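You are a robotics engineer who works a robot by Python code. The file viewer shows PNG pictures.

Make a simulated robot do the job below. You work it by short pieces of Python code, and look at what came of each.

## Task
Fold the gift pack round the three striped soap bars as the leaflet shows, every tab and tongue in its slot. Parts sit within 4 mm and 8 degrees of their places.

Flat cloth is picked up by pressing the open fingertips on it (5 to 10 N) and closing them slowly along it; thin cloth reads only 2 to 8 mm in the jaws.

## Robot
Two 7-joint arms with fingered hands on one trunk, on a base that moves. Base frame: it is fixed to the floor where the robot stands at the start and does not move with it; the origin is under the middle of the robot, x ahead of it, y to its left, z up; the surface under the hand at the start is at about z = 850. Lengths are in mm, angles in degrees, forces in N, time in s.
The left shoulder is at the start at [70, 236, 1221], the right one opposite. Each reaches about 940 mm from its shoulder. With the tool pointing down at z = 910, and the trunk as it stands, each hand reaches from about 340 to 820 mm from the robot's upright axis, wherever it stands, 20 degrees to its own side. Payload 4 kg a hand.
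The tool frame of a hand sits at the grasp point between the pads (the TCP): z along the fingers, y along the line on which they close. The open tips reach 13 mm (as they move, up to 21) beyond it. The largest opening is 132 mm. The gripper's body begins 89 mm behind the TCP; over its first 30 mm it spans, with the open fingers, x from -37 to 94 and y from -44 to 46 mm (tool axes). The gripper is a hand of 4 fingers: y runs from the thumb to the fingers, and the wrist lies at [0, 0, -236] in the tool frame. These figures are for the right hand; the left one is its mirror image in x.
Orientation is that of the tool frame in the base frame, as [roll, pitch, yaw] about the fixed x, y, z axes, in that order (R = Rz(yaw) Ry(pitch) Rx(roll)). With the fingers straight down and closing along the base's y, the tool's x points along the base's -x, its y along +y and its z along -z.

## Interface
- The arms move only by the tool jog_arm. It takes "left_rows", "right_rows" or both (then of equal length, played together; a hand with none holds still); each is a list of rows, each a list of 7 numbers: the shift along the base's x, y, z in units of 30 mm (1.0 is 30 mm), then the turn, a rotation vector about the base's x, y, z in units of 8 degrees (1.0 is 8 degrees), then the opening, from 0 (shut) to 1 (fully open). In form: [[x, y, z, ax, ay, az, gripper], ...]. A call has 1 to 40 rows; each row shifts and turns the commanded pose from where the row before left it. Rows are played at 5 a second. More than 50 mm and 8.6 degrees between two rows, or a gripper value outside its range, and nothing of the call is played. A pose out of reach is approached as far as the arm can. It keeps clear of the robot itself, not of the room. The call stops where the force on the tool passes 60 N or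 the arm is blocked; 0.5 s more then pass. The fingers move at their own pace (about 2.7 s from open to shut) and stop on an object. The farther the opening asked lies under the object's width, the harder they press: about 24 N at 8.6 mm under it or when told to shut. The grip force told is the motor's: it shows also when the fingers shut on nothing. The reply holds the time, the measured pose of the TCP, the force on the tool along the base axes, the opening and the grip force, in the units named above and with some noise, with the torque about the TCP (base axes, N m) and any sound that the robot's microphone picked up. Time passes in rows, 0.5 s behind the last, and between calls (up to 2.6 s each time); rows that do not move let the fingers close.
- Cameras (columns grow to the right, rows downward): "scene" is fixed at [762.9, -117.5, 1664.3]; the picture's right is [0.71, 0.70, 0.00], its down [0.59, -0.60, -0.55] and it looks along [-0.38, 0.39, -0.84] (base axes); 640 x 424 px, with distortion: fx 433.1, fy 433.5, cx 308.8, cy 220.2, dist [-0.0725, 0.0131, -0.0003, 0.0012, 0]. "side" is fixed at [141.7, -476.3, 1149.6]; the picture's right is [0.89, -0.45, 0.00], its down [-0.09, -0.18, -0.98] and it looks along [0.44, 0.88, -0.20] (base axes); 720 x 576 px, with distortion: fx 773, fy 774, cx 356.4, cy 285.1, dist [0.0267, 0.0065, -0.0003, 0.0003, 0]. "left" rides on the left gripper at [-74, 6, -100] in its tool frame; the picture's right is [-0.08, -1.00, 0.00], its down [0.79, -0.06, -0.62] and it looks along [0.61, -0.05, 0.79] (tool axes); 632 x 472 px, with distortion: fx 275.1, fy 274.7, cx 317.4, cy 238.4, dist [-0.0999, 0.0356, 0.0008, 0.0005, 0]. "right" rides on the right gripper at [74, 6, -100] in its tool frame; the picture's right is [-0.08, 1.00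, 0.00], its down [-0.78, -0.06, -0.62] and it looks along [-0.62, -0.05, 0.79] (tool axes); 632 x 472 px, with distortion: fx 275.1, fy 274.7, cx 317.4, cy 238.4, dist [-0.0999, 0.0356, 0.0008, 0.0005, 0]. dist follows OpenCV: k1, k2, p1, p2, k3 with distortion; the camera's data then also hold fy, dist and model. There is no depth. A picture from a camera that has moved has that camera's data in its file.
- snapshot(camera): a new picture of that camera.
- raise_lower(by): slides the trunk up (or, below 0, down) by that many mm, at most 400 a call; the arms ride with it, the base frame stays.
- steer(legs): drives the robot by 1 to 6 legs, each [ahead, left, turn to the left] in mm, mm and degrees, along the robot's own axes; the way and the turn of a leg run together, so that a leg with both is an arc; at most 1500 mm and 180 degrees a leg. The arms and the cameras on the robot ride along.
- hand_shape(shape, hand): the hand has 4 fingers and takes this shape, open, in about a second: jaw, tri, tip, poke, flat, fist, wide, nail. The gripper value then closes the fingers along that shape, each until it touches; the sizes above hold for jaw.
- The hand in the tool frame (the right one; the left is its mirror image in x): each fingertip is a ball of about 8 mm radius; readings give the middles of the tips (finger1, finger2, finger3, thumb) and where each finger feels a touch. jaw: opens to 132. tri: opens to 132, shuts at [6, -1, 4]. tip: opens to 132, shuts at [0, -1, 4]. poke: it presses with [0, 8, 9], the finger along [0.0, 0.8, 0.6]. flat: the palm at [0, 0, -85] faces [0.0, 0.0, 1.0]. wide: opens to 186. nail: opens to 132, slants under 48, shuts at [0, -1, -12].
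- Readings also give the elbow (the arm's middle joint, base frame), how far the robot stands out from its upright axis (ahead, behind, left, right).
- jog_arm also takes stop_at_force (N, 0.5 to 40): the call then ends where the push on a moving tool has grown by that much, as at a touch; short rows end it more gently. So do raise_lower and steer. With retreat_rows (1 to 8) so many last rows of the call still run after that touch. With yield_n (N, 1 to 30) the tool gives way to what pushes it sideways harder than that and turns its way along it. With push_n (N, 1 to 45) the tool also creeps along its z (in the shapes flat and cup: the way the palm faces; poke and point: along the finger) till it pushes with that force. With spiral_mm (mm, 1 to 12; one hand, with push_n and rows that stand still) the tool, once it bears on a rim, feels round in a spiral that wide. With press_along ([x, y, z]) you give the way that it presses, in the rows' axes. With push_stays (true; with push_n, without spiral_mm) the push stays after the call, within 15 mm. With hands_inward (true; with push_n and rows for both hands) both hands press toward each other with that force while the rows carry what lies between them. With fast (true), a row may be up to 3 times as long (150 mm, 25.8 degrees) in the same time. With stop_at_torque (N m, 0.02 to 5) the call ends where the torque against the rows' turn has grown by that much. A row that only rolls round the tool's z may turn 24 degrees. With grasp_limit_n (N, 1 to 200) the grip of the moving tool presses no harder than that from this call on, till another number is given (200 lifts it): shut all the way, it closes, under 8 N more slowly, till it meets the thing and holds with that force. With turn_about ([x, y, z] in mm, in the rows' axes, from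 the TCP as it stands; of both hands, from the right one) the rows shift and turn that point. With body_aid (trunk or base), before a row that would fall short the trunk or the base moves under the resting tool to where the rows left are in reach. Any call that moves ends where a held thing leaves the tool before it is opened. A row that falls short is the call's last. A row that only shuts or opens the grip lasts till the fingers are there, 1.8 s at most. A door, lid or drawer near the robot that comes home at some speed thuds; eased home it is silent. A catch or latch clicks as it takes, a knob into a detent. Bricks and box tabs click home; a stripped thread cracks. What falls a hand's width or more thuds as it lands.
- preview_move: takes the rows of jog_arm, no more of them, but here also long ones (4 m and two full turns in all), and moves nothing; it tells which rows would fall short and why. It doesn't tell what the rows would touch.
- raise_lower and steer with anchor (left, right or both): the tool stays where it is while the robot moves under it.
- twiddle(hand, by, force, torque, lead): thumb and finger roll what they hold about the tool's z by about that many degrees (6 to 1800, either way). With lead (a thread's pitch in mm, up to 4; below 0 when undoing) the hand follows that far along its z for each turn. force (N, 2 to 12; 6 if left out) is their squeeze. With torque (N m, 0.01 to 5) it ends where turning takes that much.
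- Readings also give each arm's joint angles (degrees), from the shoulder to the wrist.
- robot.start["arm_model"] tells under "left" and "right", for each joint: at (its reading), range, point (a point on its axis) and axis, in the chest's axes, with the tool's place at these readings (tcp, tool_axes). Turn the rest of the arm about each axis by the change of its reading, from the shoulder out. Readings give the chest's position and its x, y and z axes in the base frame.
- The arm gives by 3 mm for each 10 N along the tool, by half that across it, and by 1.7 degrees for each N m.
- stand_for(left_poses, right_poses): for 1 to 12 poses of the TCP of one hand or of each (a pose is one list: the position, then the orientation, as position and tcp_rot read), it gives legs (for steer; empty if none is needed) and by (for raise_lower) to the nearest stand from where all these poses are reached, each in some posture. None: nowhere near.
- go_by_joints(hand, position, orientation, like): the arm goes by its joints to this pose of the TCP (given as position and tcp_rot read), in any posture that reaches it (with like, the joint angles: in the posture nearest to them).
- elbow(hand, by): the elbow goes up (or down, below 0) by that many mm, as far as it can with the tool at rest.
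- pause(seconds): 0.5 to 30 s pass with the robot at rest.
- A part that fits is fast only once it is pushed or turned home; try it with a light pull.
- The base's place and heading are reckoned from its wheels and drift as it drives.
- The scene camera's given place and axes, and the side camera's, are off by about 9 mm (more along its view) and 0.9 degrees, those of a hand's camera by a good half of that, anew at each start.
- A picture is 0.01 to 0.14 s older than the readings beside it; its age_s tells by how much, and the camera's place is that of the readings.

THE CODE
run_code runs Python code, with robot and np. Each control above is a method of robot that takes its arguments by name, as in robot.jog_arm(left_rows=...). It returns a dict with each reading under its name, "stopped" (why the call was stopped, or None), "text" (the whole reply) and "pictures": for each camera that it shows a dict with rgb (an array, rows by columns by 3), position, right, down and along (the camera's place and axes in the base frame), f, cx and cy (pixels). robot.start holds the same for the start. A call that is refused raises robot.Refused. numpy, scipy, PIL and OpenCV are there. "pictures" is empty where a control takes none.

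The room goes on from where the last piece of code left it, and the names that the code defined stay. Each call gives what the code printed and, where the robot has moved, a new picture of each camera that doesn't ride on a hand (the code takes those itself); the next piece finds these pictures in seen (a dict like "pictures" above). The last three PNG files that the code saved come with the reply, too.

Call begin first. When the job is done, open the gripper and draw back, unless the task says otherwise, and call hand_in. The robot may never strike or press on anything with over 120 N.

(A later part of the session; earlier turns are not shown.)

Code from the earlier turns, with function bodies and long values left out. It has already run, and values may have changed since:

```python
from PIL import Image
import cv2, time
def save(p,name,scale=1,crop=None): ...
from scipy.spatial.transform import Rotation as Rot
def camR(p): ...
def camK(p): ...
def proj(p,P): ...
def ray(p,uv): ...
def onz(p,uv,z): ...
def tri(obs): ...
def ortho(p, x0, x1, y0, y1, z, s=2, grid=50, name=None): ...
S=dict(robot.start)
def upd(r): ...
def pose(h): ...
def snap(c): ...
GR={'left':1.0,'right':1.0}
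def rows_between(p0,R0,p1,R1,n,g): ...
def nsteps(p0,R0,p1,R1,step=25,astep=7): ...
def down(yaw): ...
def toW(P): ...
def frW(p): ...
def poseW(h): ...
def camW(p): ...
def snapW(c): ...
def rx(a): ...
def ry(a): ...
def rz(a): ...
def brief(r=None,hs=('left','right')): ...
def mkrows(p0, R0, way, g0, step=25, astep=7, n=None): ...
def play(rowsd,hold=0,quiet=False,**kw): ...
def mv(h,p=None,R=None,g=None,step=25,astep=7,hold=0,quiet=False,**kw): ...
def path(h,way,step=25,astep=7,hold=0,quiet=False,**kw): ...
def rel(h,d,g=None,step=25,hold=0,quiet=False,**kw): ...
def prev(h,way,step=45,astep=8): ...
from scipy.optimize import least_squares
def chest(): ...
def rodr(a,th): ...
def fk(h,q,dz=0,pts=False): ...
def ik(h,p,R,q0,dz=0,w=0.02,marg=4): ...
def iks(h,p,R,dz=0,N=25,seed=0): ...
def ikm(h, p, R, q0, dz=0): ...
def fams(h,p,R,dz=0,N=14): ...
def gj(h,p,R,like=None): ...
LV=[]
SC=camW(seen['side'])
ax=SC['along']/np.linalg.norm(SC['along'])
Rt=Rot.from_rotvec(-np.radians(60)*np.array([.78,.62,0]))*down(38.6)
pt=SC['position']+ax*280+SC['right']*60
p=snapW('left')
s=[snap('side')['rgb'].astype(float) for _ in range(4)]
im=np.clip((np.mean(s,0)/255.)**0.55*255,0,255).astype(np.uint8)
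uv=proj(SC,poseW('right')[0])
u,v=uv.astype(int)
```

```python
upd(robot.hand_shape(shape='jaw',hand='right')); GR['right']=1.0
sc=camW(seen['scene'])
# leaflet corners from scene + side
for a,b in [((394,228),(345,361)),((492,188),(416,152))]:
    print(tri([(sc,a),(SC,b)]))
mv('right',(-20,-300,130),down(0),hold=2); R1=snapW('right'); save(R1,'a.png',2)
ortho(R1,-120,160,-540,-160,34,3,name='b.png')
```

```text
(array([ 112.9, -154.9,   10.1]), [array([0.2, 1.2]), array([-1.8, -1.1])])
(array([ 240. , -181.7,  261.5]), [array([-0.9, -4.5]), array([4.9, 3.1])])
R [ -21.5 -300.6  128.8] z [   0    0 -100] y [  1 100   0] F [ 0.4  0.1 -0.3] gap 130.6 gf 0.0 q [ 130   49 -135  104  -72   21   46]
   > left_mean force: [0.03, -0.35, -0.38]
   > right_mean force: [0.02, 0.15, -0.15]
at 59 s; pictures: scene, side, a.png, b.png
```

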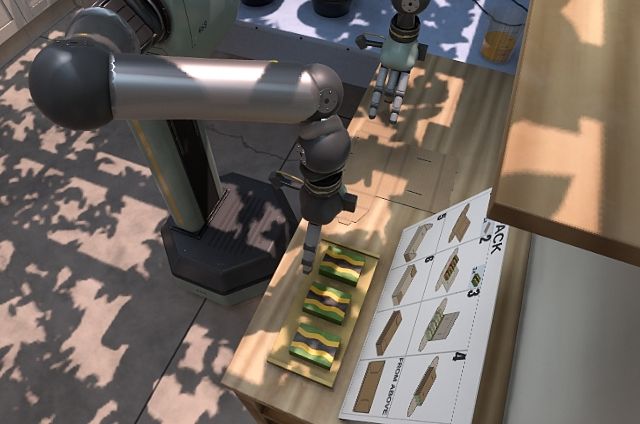

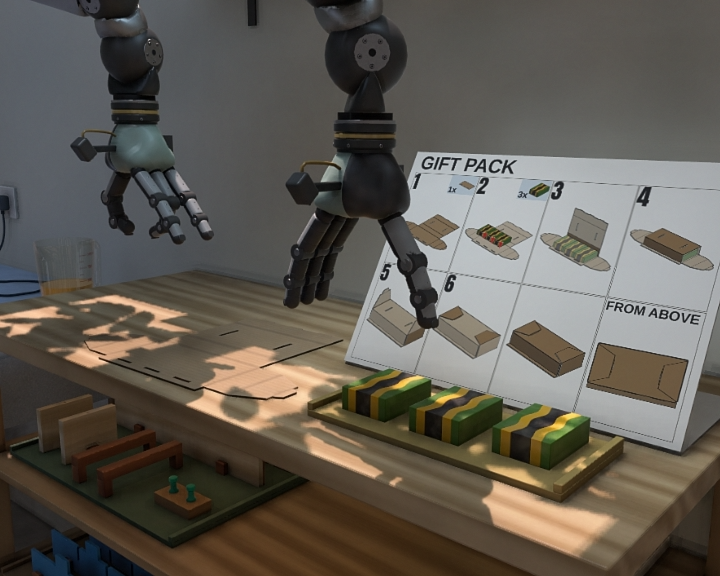

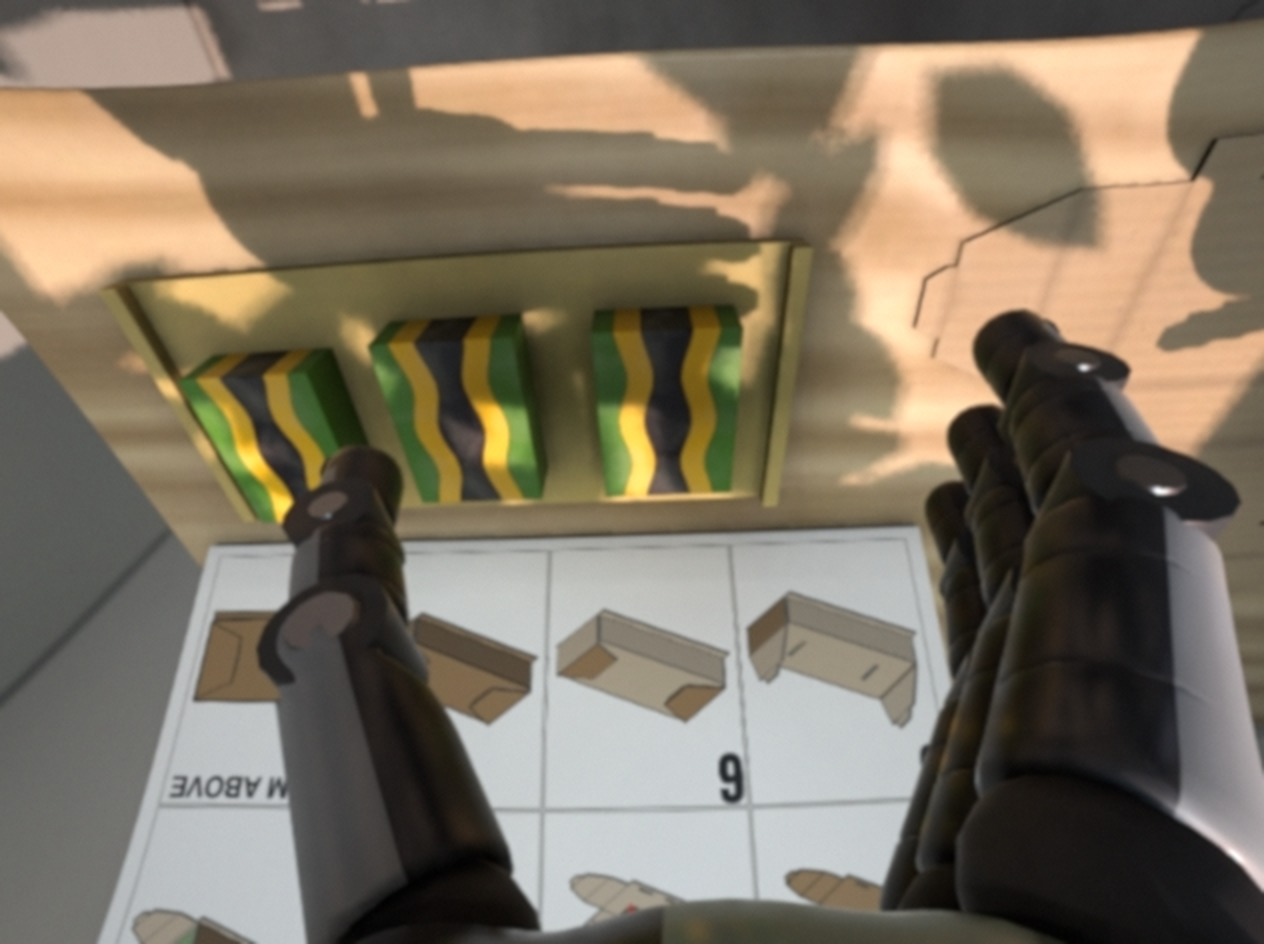

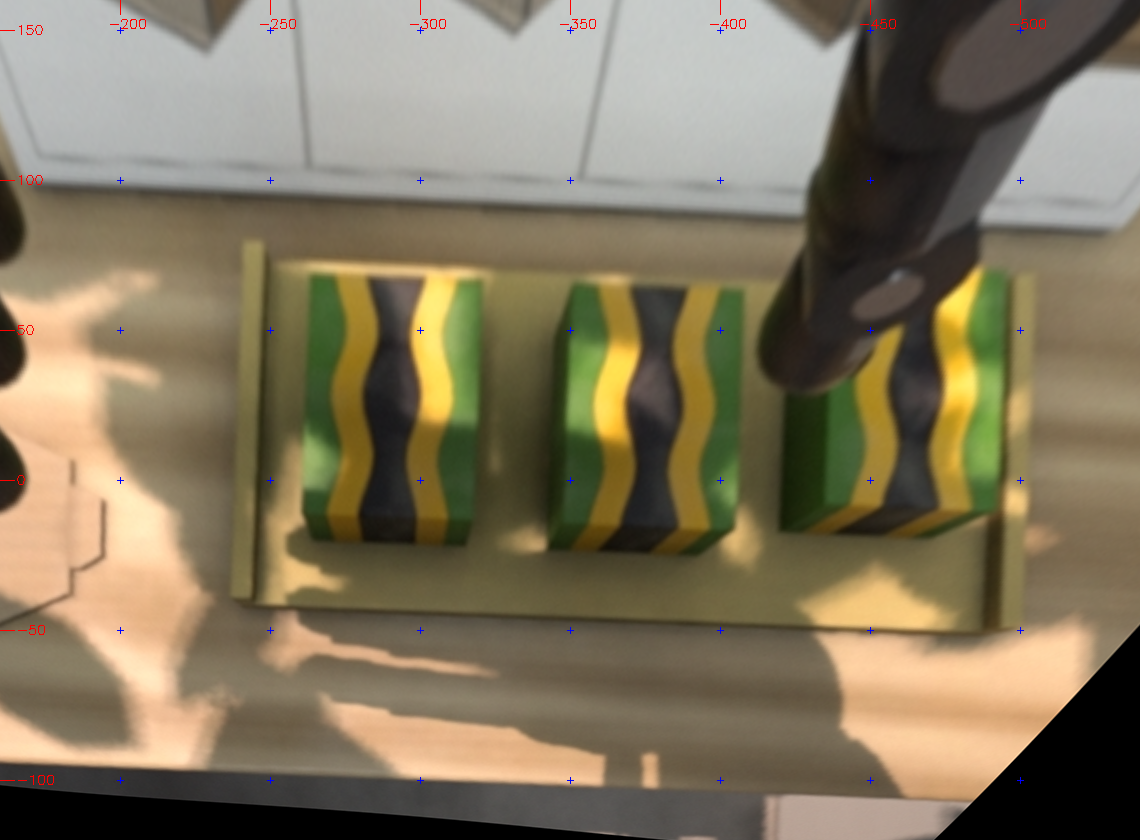

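```python
Rt=ry(-25)*down(0)
prev('right',[((100,-330,205),Rt,None)])
print(fams('right',(100,-330,205),Rt))
for p in [(20,-292,20),(20,-380,20),(25,-465,20)]:
    for y in (90,-90):
        print(p,y,[(round(m),q) for m,q in fams('right',p,down(y))][:2])
```

```text
PREVIEW 4 rows: every row is in reach
right fingertips at the last pose, as now bent (base frame): [[559.0, 264.0, 1041.0], [578.0, 273.0, 1051.0], [597.0, 282.0, 1061.0], [640.0, 137.0, 1054.0]]
[(np.float64(15.148254838770072), array([-40.7, 131.9,  37.3,  98.6, -53.5,  11.6,  44.2])), (np.float64(13.341311425497082), array([ 121.9,   56.1, -114.3,   95.8,  -70.7,    2.7,   36.7])), (np.float64(3.9723508388624964), array([139.8,  -8.7, 143. , 100.3,  39.5,  16.5,  90.4]))]
(20, -292, 20) 90 [(4, array([111.5, -19.3, 131.3,  93.6,  54.9,  18.2,  14.9])), (3, array([  93.2,   49. , -101.5,   88.2,  -81. ,    2.2,  -53.4]))]
(20, -292, 20) -90 [(4, array([-61.2, 142.6,  33.9,  94.2, -51.2,  19.8, 139.8])), (2, array([ 91.4,  49.1, -98.7,  87.8, -82.5,   1. , 126.1]))]
(20, -380, 20) 90 [(14, array([106.2,  -9.4, 123.1,  85.1,  60.7,  18.4,  11.5])), (7, array([-58.8, 138.5,  25.5,  87.5, -48.3,  24.3, -50.5]))]
(20, -380, 20) -90 [(7, array([-59.4, 137.7,  27.2,  87.3, -49.9,  23.7, 128.6])), (6, array([ 103.7,  -10.6,  118.9,   84.2,   64.9,   15.9, -166.3]))]
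(25, -465, 20) 90 [(16, array([100.8,   2.6, 116.7,  70. ,  67.5,  19.2,  13.5])), (6, array([-60.4, 136.6,  20.3,  75.7, -46.6,  31.2, -61.1]))]
(25, -465, 20) -90 [(6, array([ 100. ,    2.3,  115.3,   69.6,   68.9,   18.2, -165.7])), (5, array([-60.8, 136. ,  21.6,  75.4, -47.9,  30.6, 118. ]))]
at 59 s; pictures: scene, side
```

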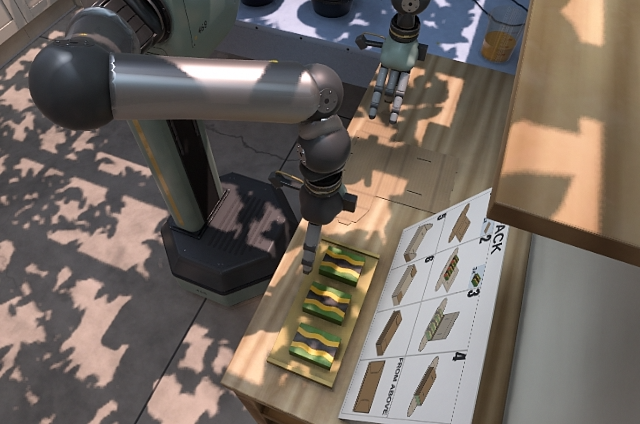

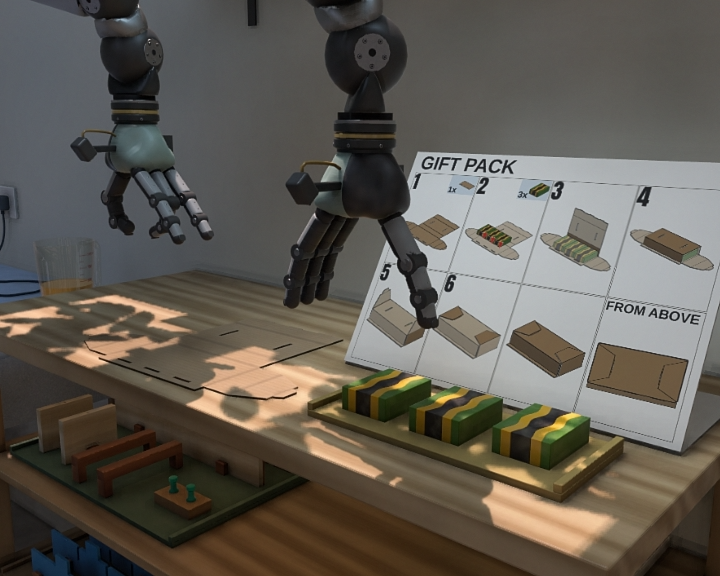

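```python
path('right',[((40,-330,205),Rt,None),((110,-335,190),Rt,None)],hold=2)
ps=[snapW('right') for _ in range(4)]
R2=dict(ps[0]); R2['rgb']=np.mean([p['rgb'] for p in ps],0).astype(np.uint8)
save(np.ascontiguousarray(R2['rgb'][::-1,::-1]),'a.png',2.2)
s=[snap('side')['rgb'].astype(float) for _ in range(1)]
for dz in (-200,-120,-60,0):
    print(dz,[ (lambda o:(round(o[1],1),round(o[2])))(ikm('right',np.array(p,float),down(-90),S['right_joint angles'],dz)) for p in [(20,-292,20),(20,-380,20),(25,-465,20),(25,-465,100),(0,60,20),(0,-60,20)]])
```

```text
R [ 112.4 -336.5  190. ] z [ 42   0 -91] y [ -1 100   0] F [0.2 0.6 0.4] gap 130.7 gf 0.1 q [ 126   54 -124   95  -64    5   37]
   > left_mean force: [-0.07, -0.1, -0.08]
   > right_mean force: [0.86, 0.26, -0.07]
-200 [(np.float64(0.0), 7), (np.float64(0.0), 1), (np.float64(0.0), 1), (np.float64(24.3), 1), (np.float64(0.0), 2), (np.float64(0.0), 9)]
-120 [(np.float64(0.0), 10), (np.float64(0.0), 6), (np.float64(0.0), 2), (np.float64(0.0), 1), (np.float64(0.0), 1), (np.float64(0.0), 7)]
-60 [(np.float64(0.0), 13), (np.float64(0.0), 9), (np.float64(0.0), 7), (np.float64(0.0), 1), (np.float64(0.0), 1), (np.float64(0.0), 8)]
0 [(np.float64(0.0), 12), (np.float64(0.0), 9), (np.float64(0.0), 4), (np.float64(0.0), 5), (np.float64(0.0), 3), (np.float64(0.0), 9)]
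at 61 s; pictures: scene, side, a.png
```

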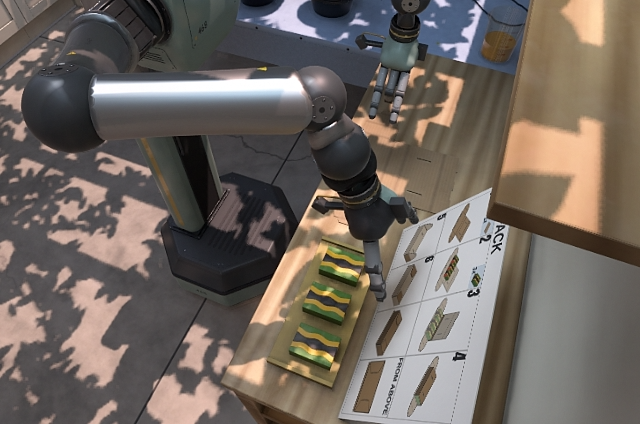

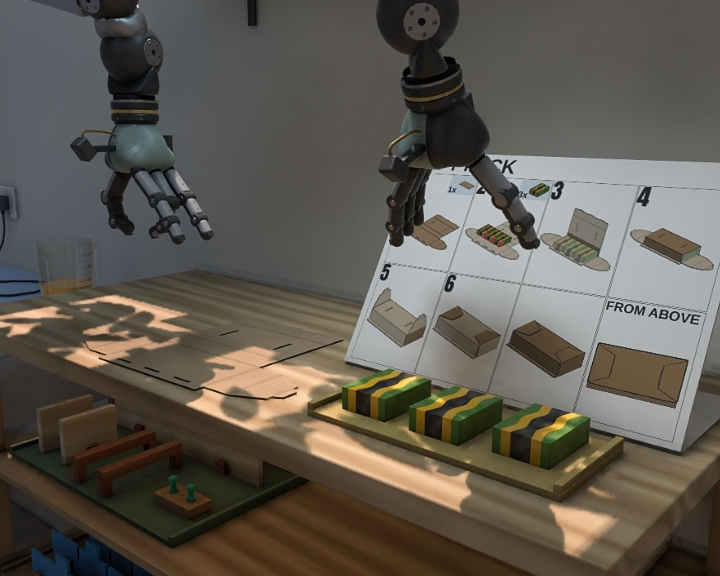

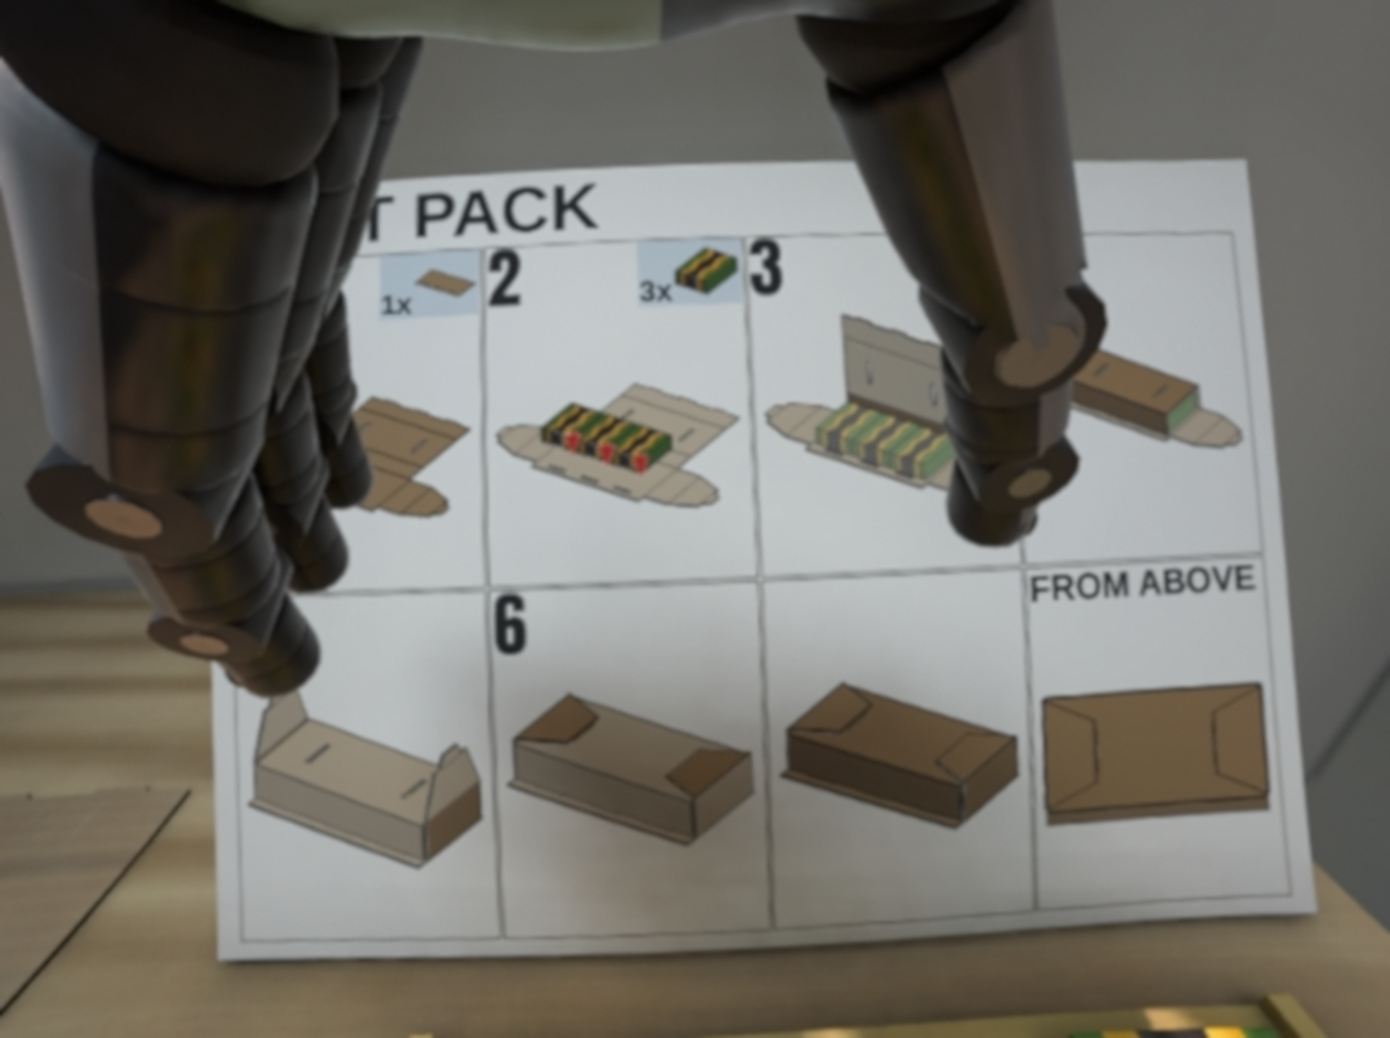

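```python
mv('right',(135,-392,185),Rt,hold=2)
ps=[snapW('right') for _ in range(8)]
R3=dict(ps[0]); avg=np.mean([p['rgb'] for p in ps],0); R3['rgb']=avg.astype(np.uint8)
save(np.ascontiguousarray(R3['rgb'][::-1,::-1]),'a.png',2)
def sharpen(im,sig=1.3,k=0.01):
    im=im.astype(float); H,W=im.shape[:2]
    fy=np.fft.fftfreq(H)[:,None]; fx=np.fft.fftfreq(W)[None]
    G=np.exp(-2*np.pi**2*sig**2*(fx**2+fy**2)); F=G/(G*G+k)*(1+k)
    return np.clip(np.stack([np.fft.ifft2(np.fft.fft2(im[...,c])*F).real for c in range(3)],-1),0,255).astype(np.uint8)
R3['rgb']=sharpen(avg)
def planeview(p,O,U,V,w,h,s):
    a=(np.arange(int(w*s))+.5)/s; b=(np.arange(int(h*s))+.5)/s
    A,B=np.meshgrid(a,b); P=np.array(O)+A[...,None]*np.array(U)+B[...,None]*np.array(V)
    uv=proj(p,P).astype(np.float32); return cv2.remap(p['rgb'],uv[...,0],uv[...,1],cv2.INTER_CUBIC)
U=np.array([-0.045,-1,0]); V=-np.array([0.47,-0.021,0.883])
im=planeview(R3,np.array([100,-165,0])-V*260+U*90,U,V,240,140,6); Image.fromarray(im).save('b.png')
```

```text
R [ 132.9 -389.7  183.4] z [ 42   0 -91] y [  0 100   0] F [ 0.4 -1.5  0.8] gap 130.7 gf 0.1 q [ 124   54 -125   84  -62    8   28]
   > left_mean force: [0.25, 0.05, 0.0]
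   > right_mean force: [0.17, -0.22, 0.12]
at 63 s; pictures: scene, side, a.png, b.png
```

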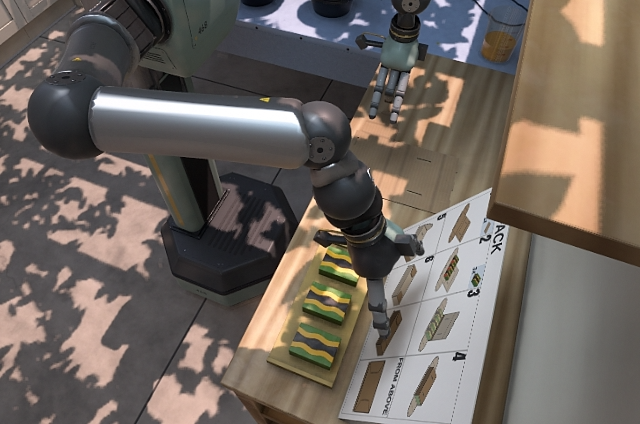

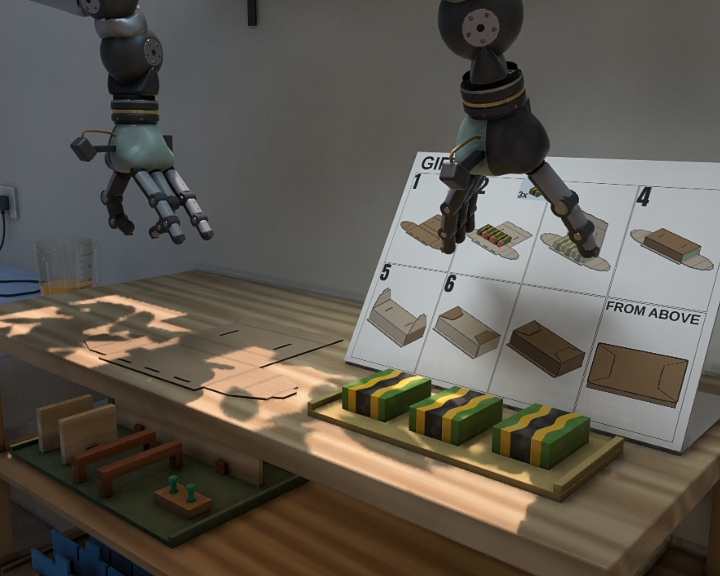

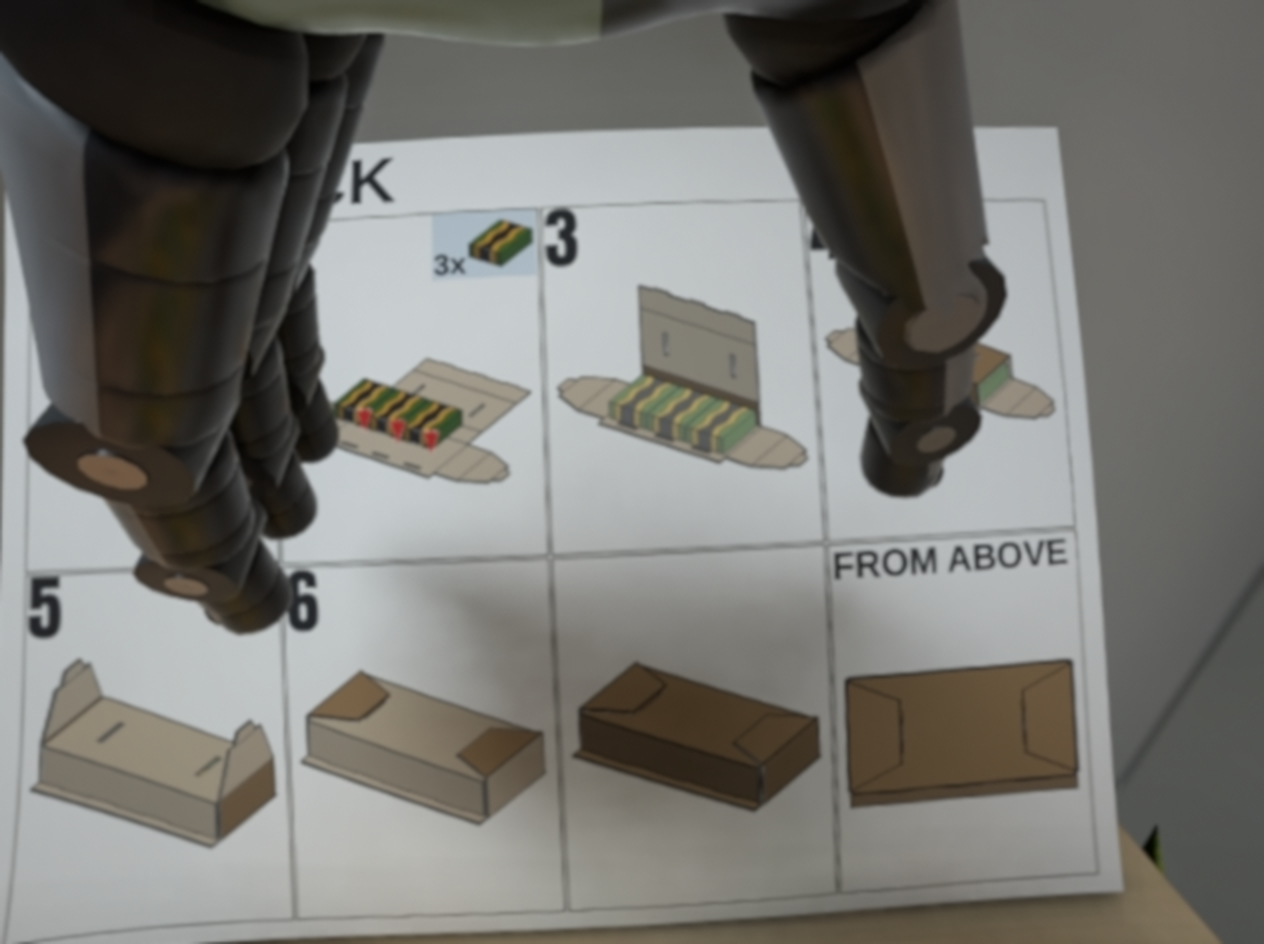

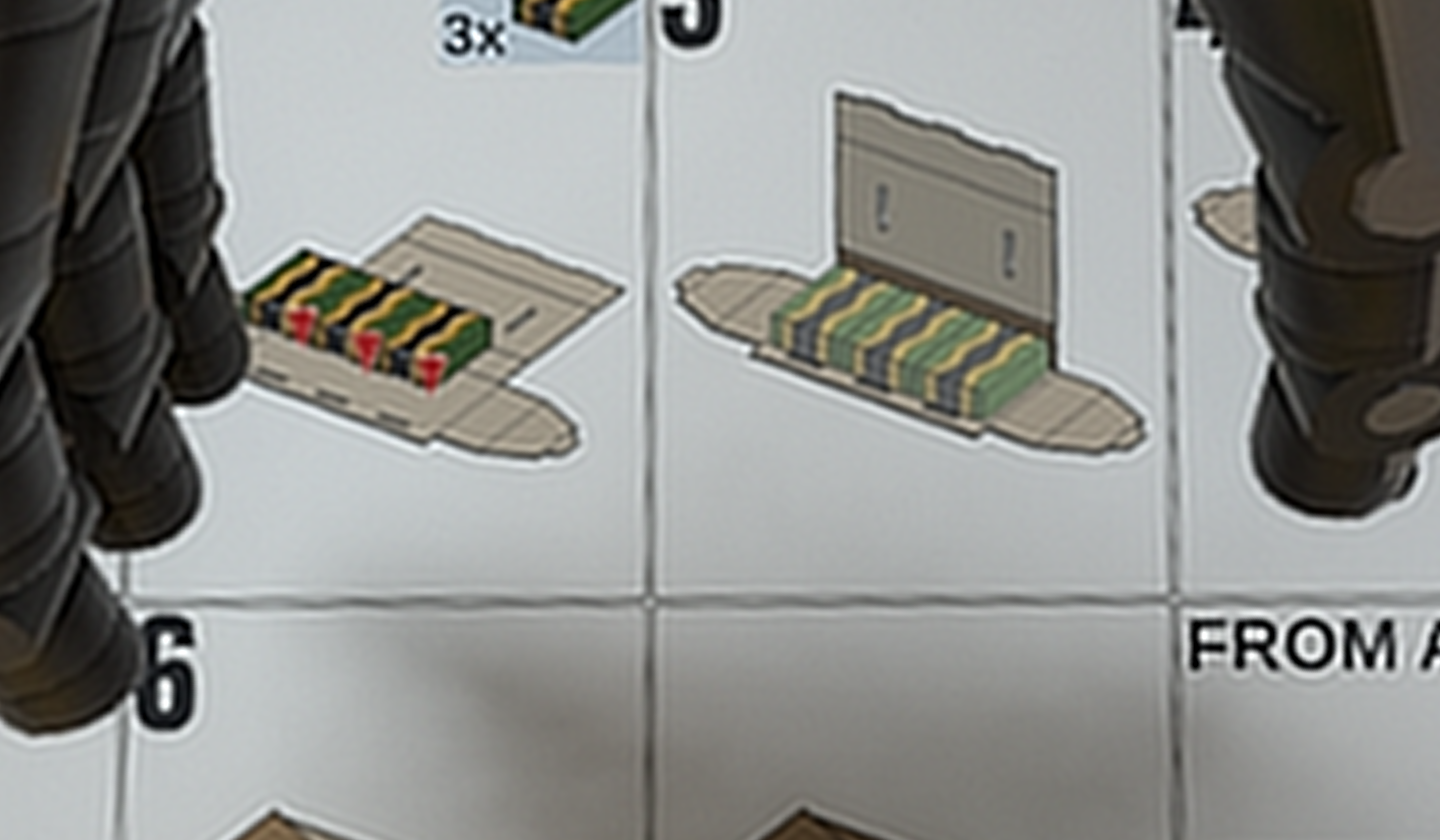

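```python
R3b=dict(R3); R3b['rgb']=sharpen(avg,1.1,0.02)
im=planeview(R3b,np.array([100,-165,0])-V*250+U*198,U,V,88,70,15); Image.fromarray(im).save('a.png')
RV=[]
path('right',[((60,-380,200),Rt,None),((0,-380,130),down(0),None)],hold=2,quiet=True); RV.append(snapW('right'))
mv('right',(20,-380,100),down(0),hold=2,quiet=True); RV.append(snapW('right'))
mv('right',(10,-380,110),down(45),hold=2,quiet=True); RV.append(snapW('right'))
mv('right',(10,-380,110),down(90),hold=2); RV.append(snapW('right'))
mv('right',(10,-292,90),down(90),hold=2); RV.append(snapW('right'))
save(RV[3],'b.png',2); save(RV[4],'c.png',2)
```

```text
R [   8.9 -379.1  109.5] z [   0    1 -100] y [-100    0    0] F [ 0.2  0.8 -0.1] gap 130.7 gf 0.1 q [ 125   51 -136   89  -72   22  -60]
   > left_mean force: [0.18, 0.22, 0.19]
   > right_mean force: [-0.01, 0.11, -0.23]
R [  10.4 -293.3   89.9] z [   0    0 -100] y [-100    0    0] F [-0.1  0.6  1.1] gap 130.7 gf 0.1 q [ 120   46 -130   97  -70   18  -46]
   > left_mean force: [-0.13, 0.04, -0.17]
   > right_mean force: [-0.37, 0.01, -0.14]
at 71 s; pictures: scene, side, a.png, b.png, c.png
```

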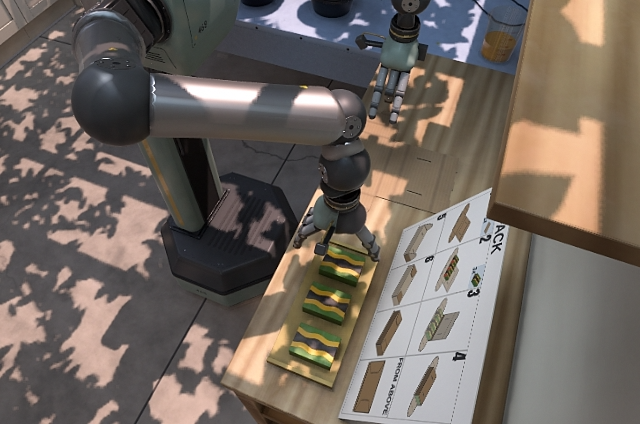

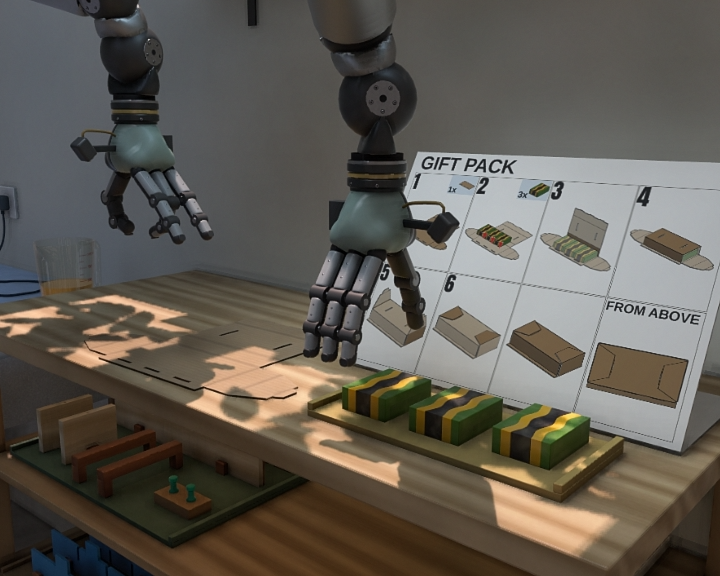

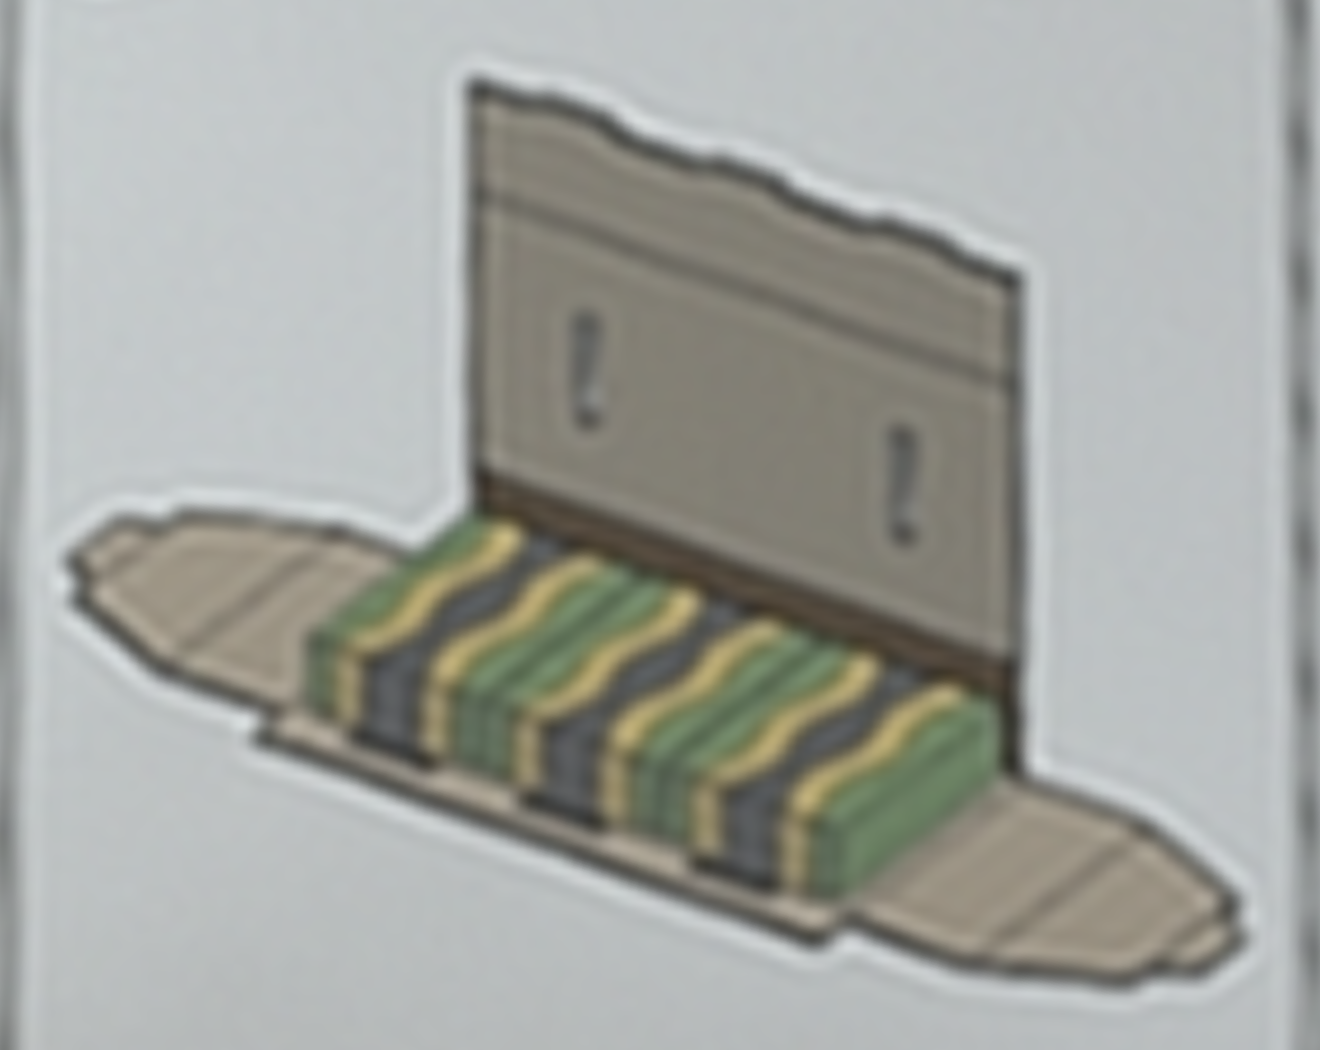

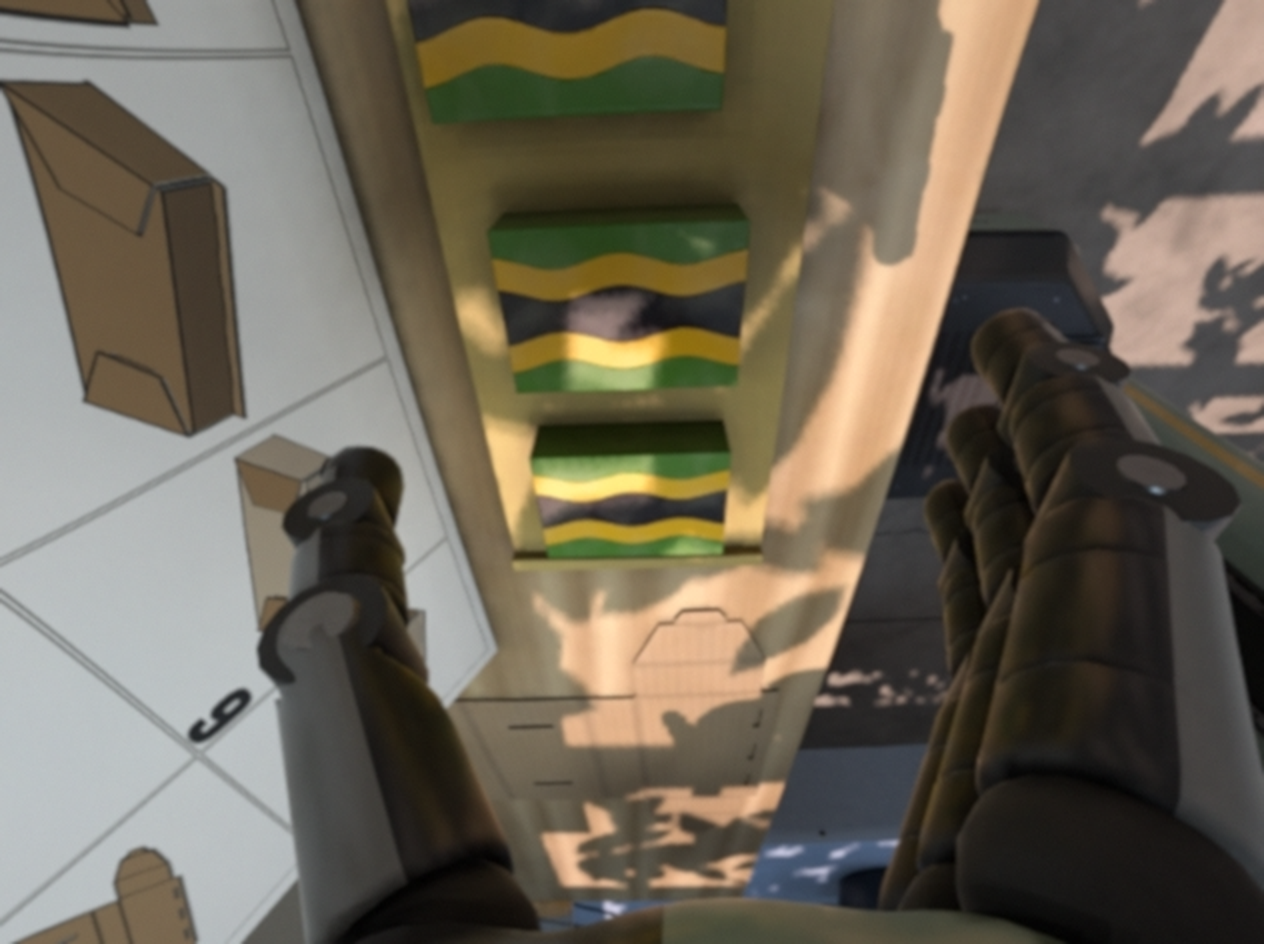

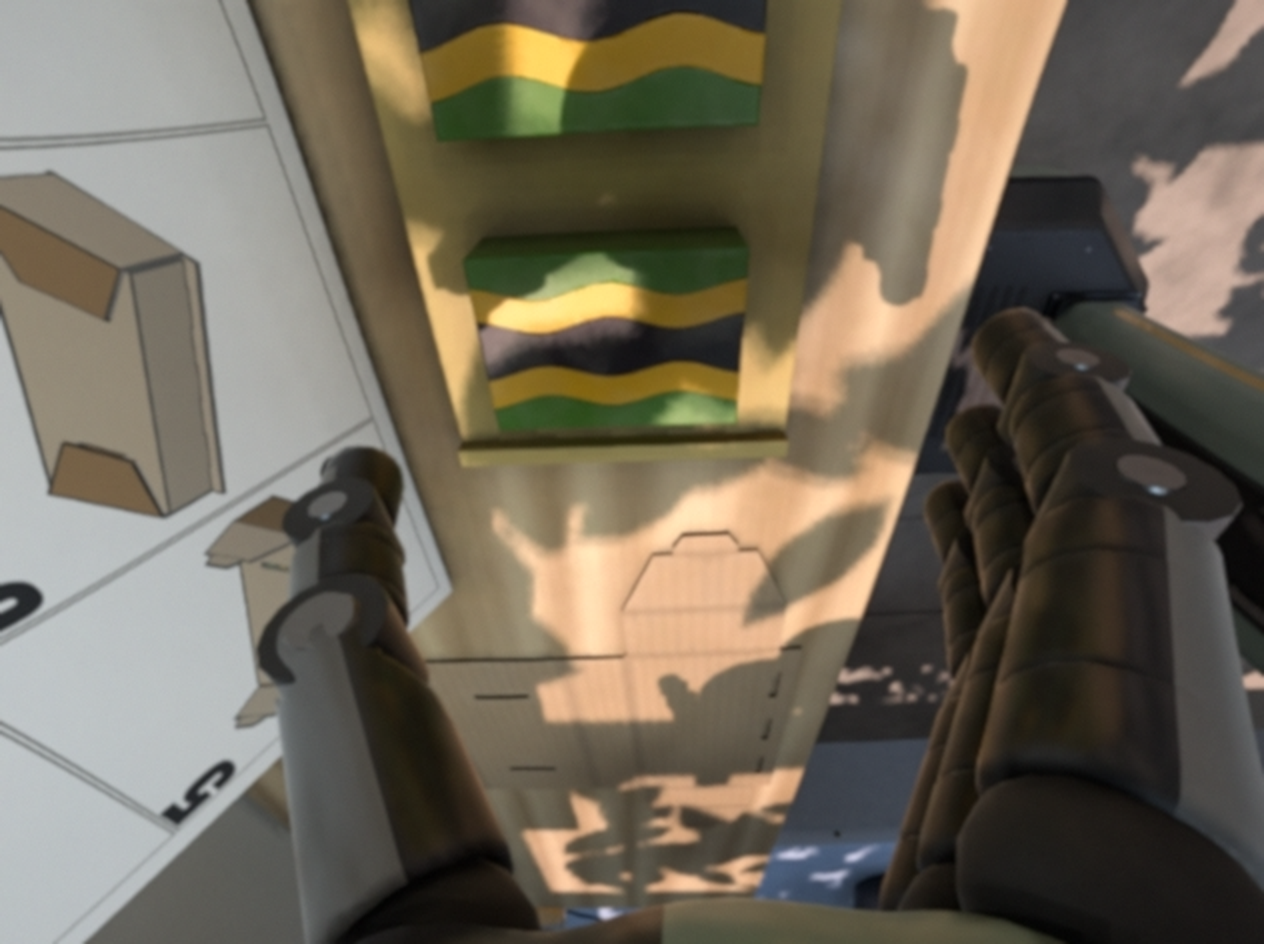

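```python
NOM={'left':(np.array([-74,6,-100.]),np.array([[-0.08,-1,0],[0.79,-0.06,-0.62],[0.61,-0.05,0.79]])),'right':(np.array([74,6,-100.]),np.array([[-0.08,1,0],[-0.78,-0.06,-0.62],[-0.62,-0.05,0.79]]))}
CAL={'left':np.zeros(6),'right':np.zeros(6),'side':np.zeros(6),'scene':np.zeros(6)}
def corr(p,c):
    # c: offset in the camera's own axes (mm, deg)
    R=camR(p); q=dict(p); q['position']=p['position']+R.T@c[:3]
    R2=Rot.from_rotvec(np.radians(c[3:])).as_matrix().T@R
    q['right'],q['down'],q['along']=R2; return q
def patch(p,X,U,V,half,s=3):
    im=planeview(p,np.array(X)-half*(np.array(U)+np.array(V)),U,V,2*half,2*half,s); return im
def feat(im,mode):
    im=im.astype(np.float32)+8
    if mode=='gray': f=np.log(im.mean(2)); return f-cv2.GaussianBlur(f,(0,0),12)
    return np.log(im[...,0]/im[...,1])+0.5*np.log(im[...,1]/im[...,2])
def match(pref,p,X,U,V,half=12,srch=10,mode='gray',s=3):
    uv=proj(p,np.array([X+a*half*np.array(U)+b*half*np.array(V) for a in(-1,1) for b in(-1,1)]))
    H,W=p['rgb'].shape[:2]
    if (uv<2).any() or (uv[:,0]>W-3).any() or (uv[:,1]>H-3).any(): return None,0
    A=feat(patch(pref,X,U,V,half+srch,s),mode)[srch*s:-srch*s,srch*s:-srch*s]; B=feat(patch(p,X,U,V,half+srch,s),mode)
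    C=cv2.matchTemplate(B,A,cv2.TM_CCOEFF_NORMED); j,i=np.unravel_index(C.argmax(),C.shape)
    if not(0<i<C.shape[1]-1 and 0<j<C.shape[0]-1): return None,0
    di=0.5*(C[j,i-1]-C[j,i+1])/(C[j,i-1]-2*C[j,i]+C[j,i+1]); dj=0.5*(C[j-1,i]-C[j+1,i])/(C[j-1,i]-2*C[j,i]+C[j+1,i])
    Y=X+((i+di)/s-srch)*np.array(U)+((j+dj)/s-srch)*np.array(V)
    return proj(p,Y),C[j,i]
def BA(views,obs,X0,c0,prior=(5,5,5,.6,.6,.6),pn=(0.5,0.12),extra=None):
    nv=len(views); nX=len(X0)
    byv=[[o for o in obs if o[0]==k] for k in range(nv)]
    def f(x):
        c=x[:6]; X=x[6:6+3*nX].reshape(-1,3); d=x[6+3*nX:].reshape(-1,6); out=[]
        for k in range(nv):
            if byv[k]:
                q=corr(views[k],c+d[k]); out.append(((proj(q,X[[o[1] for o in byv[k]]])-np.array([o[2] for o in byv[k]]))/0.5).ravel())
        out.append(c/np.array(prior)); out.append((d/np.array([pn[0]]*3+[pn[1]]*3)).ravel()); out.append(((X-X0)/50).ravel())
        if extra: out.append(extra(c,X))
        return np.concatenate(out)
    s=least_squares(f,np.r_[c0,np.ravel(X0),np.zeros(6*nv)],loss='soft_l1')
    cov=np.linalg.inv(s.jac.T@s.jac)
    print('cal',np.round(s.x[:6],2).tolist(),'sd',np.round(np.sqrt(np.diag(cov))[:6],2).tolist(),'rms px',0.5*np.sqrt(np.mean(s.fun[:2*len(obs)]**2)),len(obs))
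    return s.x[:6],s.x[6:6+3*nX].reshape(-1,3)
views=[R1,R2,dict(R3,rgb=avg.astype(np.uint8))]+RV
U=U/np.linalg.norm(U); V=V/np.linalg.norm(V); NL=np.cross(U,V); OL=np.array([100,-165,0.])
ref=views[2]
def onplane(p,uv,O,N): d=ray(p,uv); return p['position']+d*((np.dot(O-p['position'],N))/(d@N))[:,None]
lp=onplane(ref,np.array([631,471])-np.array([(216,835),(484,810),(360,685),(535,745),(310,745),(585,735),(640,675),(760,795),(810,735),(860,690),(1065,670),(1065,785),(860,795),(900,560),(1020,555),(551,556),(566,905),(836,890),(305,600),(296,912),(120,730),(255,735)])/2,OL,NL)
X0=[];obs=[]
for X in lp:
    oo=[]
    for k,v in enumerate(views):
        uv,sc_=match(ref,v,X,U,V,12,14)
        if sc_>0.8: oo.append((k,len(X0),uv))
    if len(oo)>=3: obs+=oo; X0.append(X)
man={0:{'1nr':(591,333),'1nl':(742,327),'1fl':(730,491),'1fr':(607,496),'2nr':(371,347),'2nl':(523,338),'2fl':(541,498),'2fr':(422,502),'3nr':(180,383)},
     6:{'2fr':(488,231),'2nr':(749,222),'2nl':(736,385),'2fl':(517,391),'1fr':(531,457),'1nr':(731,451),'1nl':(723,553),'1fl':(549,557)},
     7:{'1fr':(464,261),'1nr':(748,249),'1nl':(736,423),'1fl':(499,430)}}
names=[]
for nm in ['1nr','1nl','1fl','1fr','2nr','2nl','2fl','2fr']:
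    oo=[(k,len(X0),np.array(man[k][nm])/2-.25) for k in man if nm in man[k]]
    obs+=oo; X0.append(tri([(views[o[0]],o[2]) for o in oo])[0]); names.append(nm)
print([sum(o[0]==k for o in obs) for k in range(len(views))])
c,X=BA(views,obs,np.array(X0),np.zeros(6)); CAL['right']=c
for nm,x in zip(names,X[-8:]): print(nm,x)
```

```text
[21, 20, 19, 12, 11, 9, 11, 7]
cal [-6.27, -0.05, -2.96, 0.17, -0.58, 0.28] sd [0.83, 1.57, 1.5, 0.15, 0.22, 0.17] rms px 1.3321300729130194 110
1nr [ -15.4 -325.2   33.5]
1nl [ -13.  -268.    34.1]
1fl [  67.9 -271.5   33.5]
1fr [  64.7 -329.    33.7]
2nr [ -19.5 -412.2   34.9]
2nl [ -16.  -352.9   30.3]
2fl [  63.3 -360.    34.3]
2fr [  59.9 -417.    35.5]
at 71 s; pictures: none, as the robot has not moved
```

```python
upd(robot.hand_shape(shape='jaw',hand='left')); GR['left']=1.0
for p,y in [((60,0,110),180),((60,0,90),135),((40,20,70),90),((60,0,100),45),((40,0,80),0),((-20,20,70),90),((0,0,60),225)]:
    r=mv('left',p,down(y),hold=2,quiet=True); LV.append(snapW('left')); print(poseW('left')[0],r['stopped'],np.round(S['left_joint angles']))
path('left',[((0,150,120),down(180),None),((-20,300,150),down(180),None)])
RB=[]
for p,y in [((20,-150,100),90),((20,-30,70),90),((70,0,90),45),((20,0,70),0),((100,0,70),0),((50,0,80),-45)]:
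    r=mv('right',p,down(y),hold=2,quiet=True); RB.append(snapW('right')); print(poseW('right')[0],r['stopped'],np.round(S['right_joint angles']))
mv('right',(20,-200,120),down(60))
save(LV[6],'a.png',2); save(RB[1],'b.png',2)
```

```text
[ 60.4  -1.4 109. ] None [ 111.   -5. -118.   68.  -69.   30.   76.]
[59.8  1.8 88.6] None [ 115.   -6. -127.   73.  -58.   35.   38.]
[39.6 18.6 69.9] None [ 116.   -4. -130.   81.  -52.   32.   -1.]
[ 61.2  -1.  101. ] None [ 117.   -7. -130.   72.  -55.   38.  -50.]
[39.3  2.6 80.1] None [ 117.   -6. -130.   79.  -51.   34.  -90.]
[-19.4  19.7  68.9] None [ 108.    4. -112.   91.  -70.   17.   -0.]
[ 0.3 -0.9 61.3] None [ 106.   -0. -112.   83.  -70.   19.  131.]
L [-21.8 300.2 148.7] z [   1   -1 -100] y [   0 -100    1] F [ 0.2  0.4 -0.8] gap 130.9 gf 0.0 q [ 130   44 -127  114  -71   22   67]
[  22.3 -150.6  100.1] None [ 117.   31. -123.   98.  -69.   20.  -28.]
[ 18.9 -29.8  69.5] None [ 110.   15. -118.   93.  -67.   19.  -17.]
[71.5  2.1 90. ] None [ 108.    7. -115.   75.  -72.   23.   20.]
[19.7 -1.8 70.9] None [ 106.   13. -112.   90.  -72.   16.   73.]
[99.9 -0.5 70.1] None [ 105.    3. -118.   65.  -71.   25.   60.]
[50.6  0.5 79.3] None [ 108.    9. -116.   81.  -70.   21.  115.]
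R [  18.4 -201.2  119.8] z [   0    1 -100] y [-86  50   1] F [-0.   0.2 -0.1] gap 130.7 gf 0.0 q [ 123   35 -129   99  -67   23   -3]
at 108 s; pictures: scene, side, a.png, b.png
```

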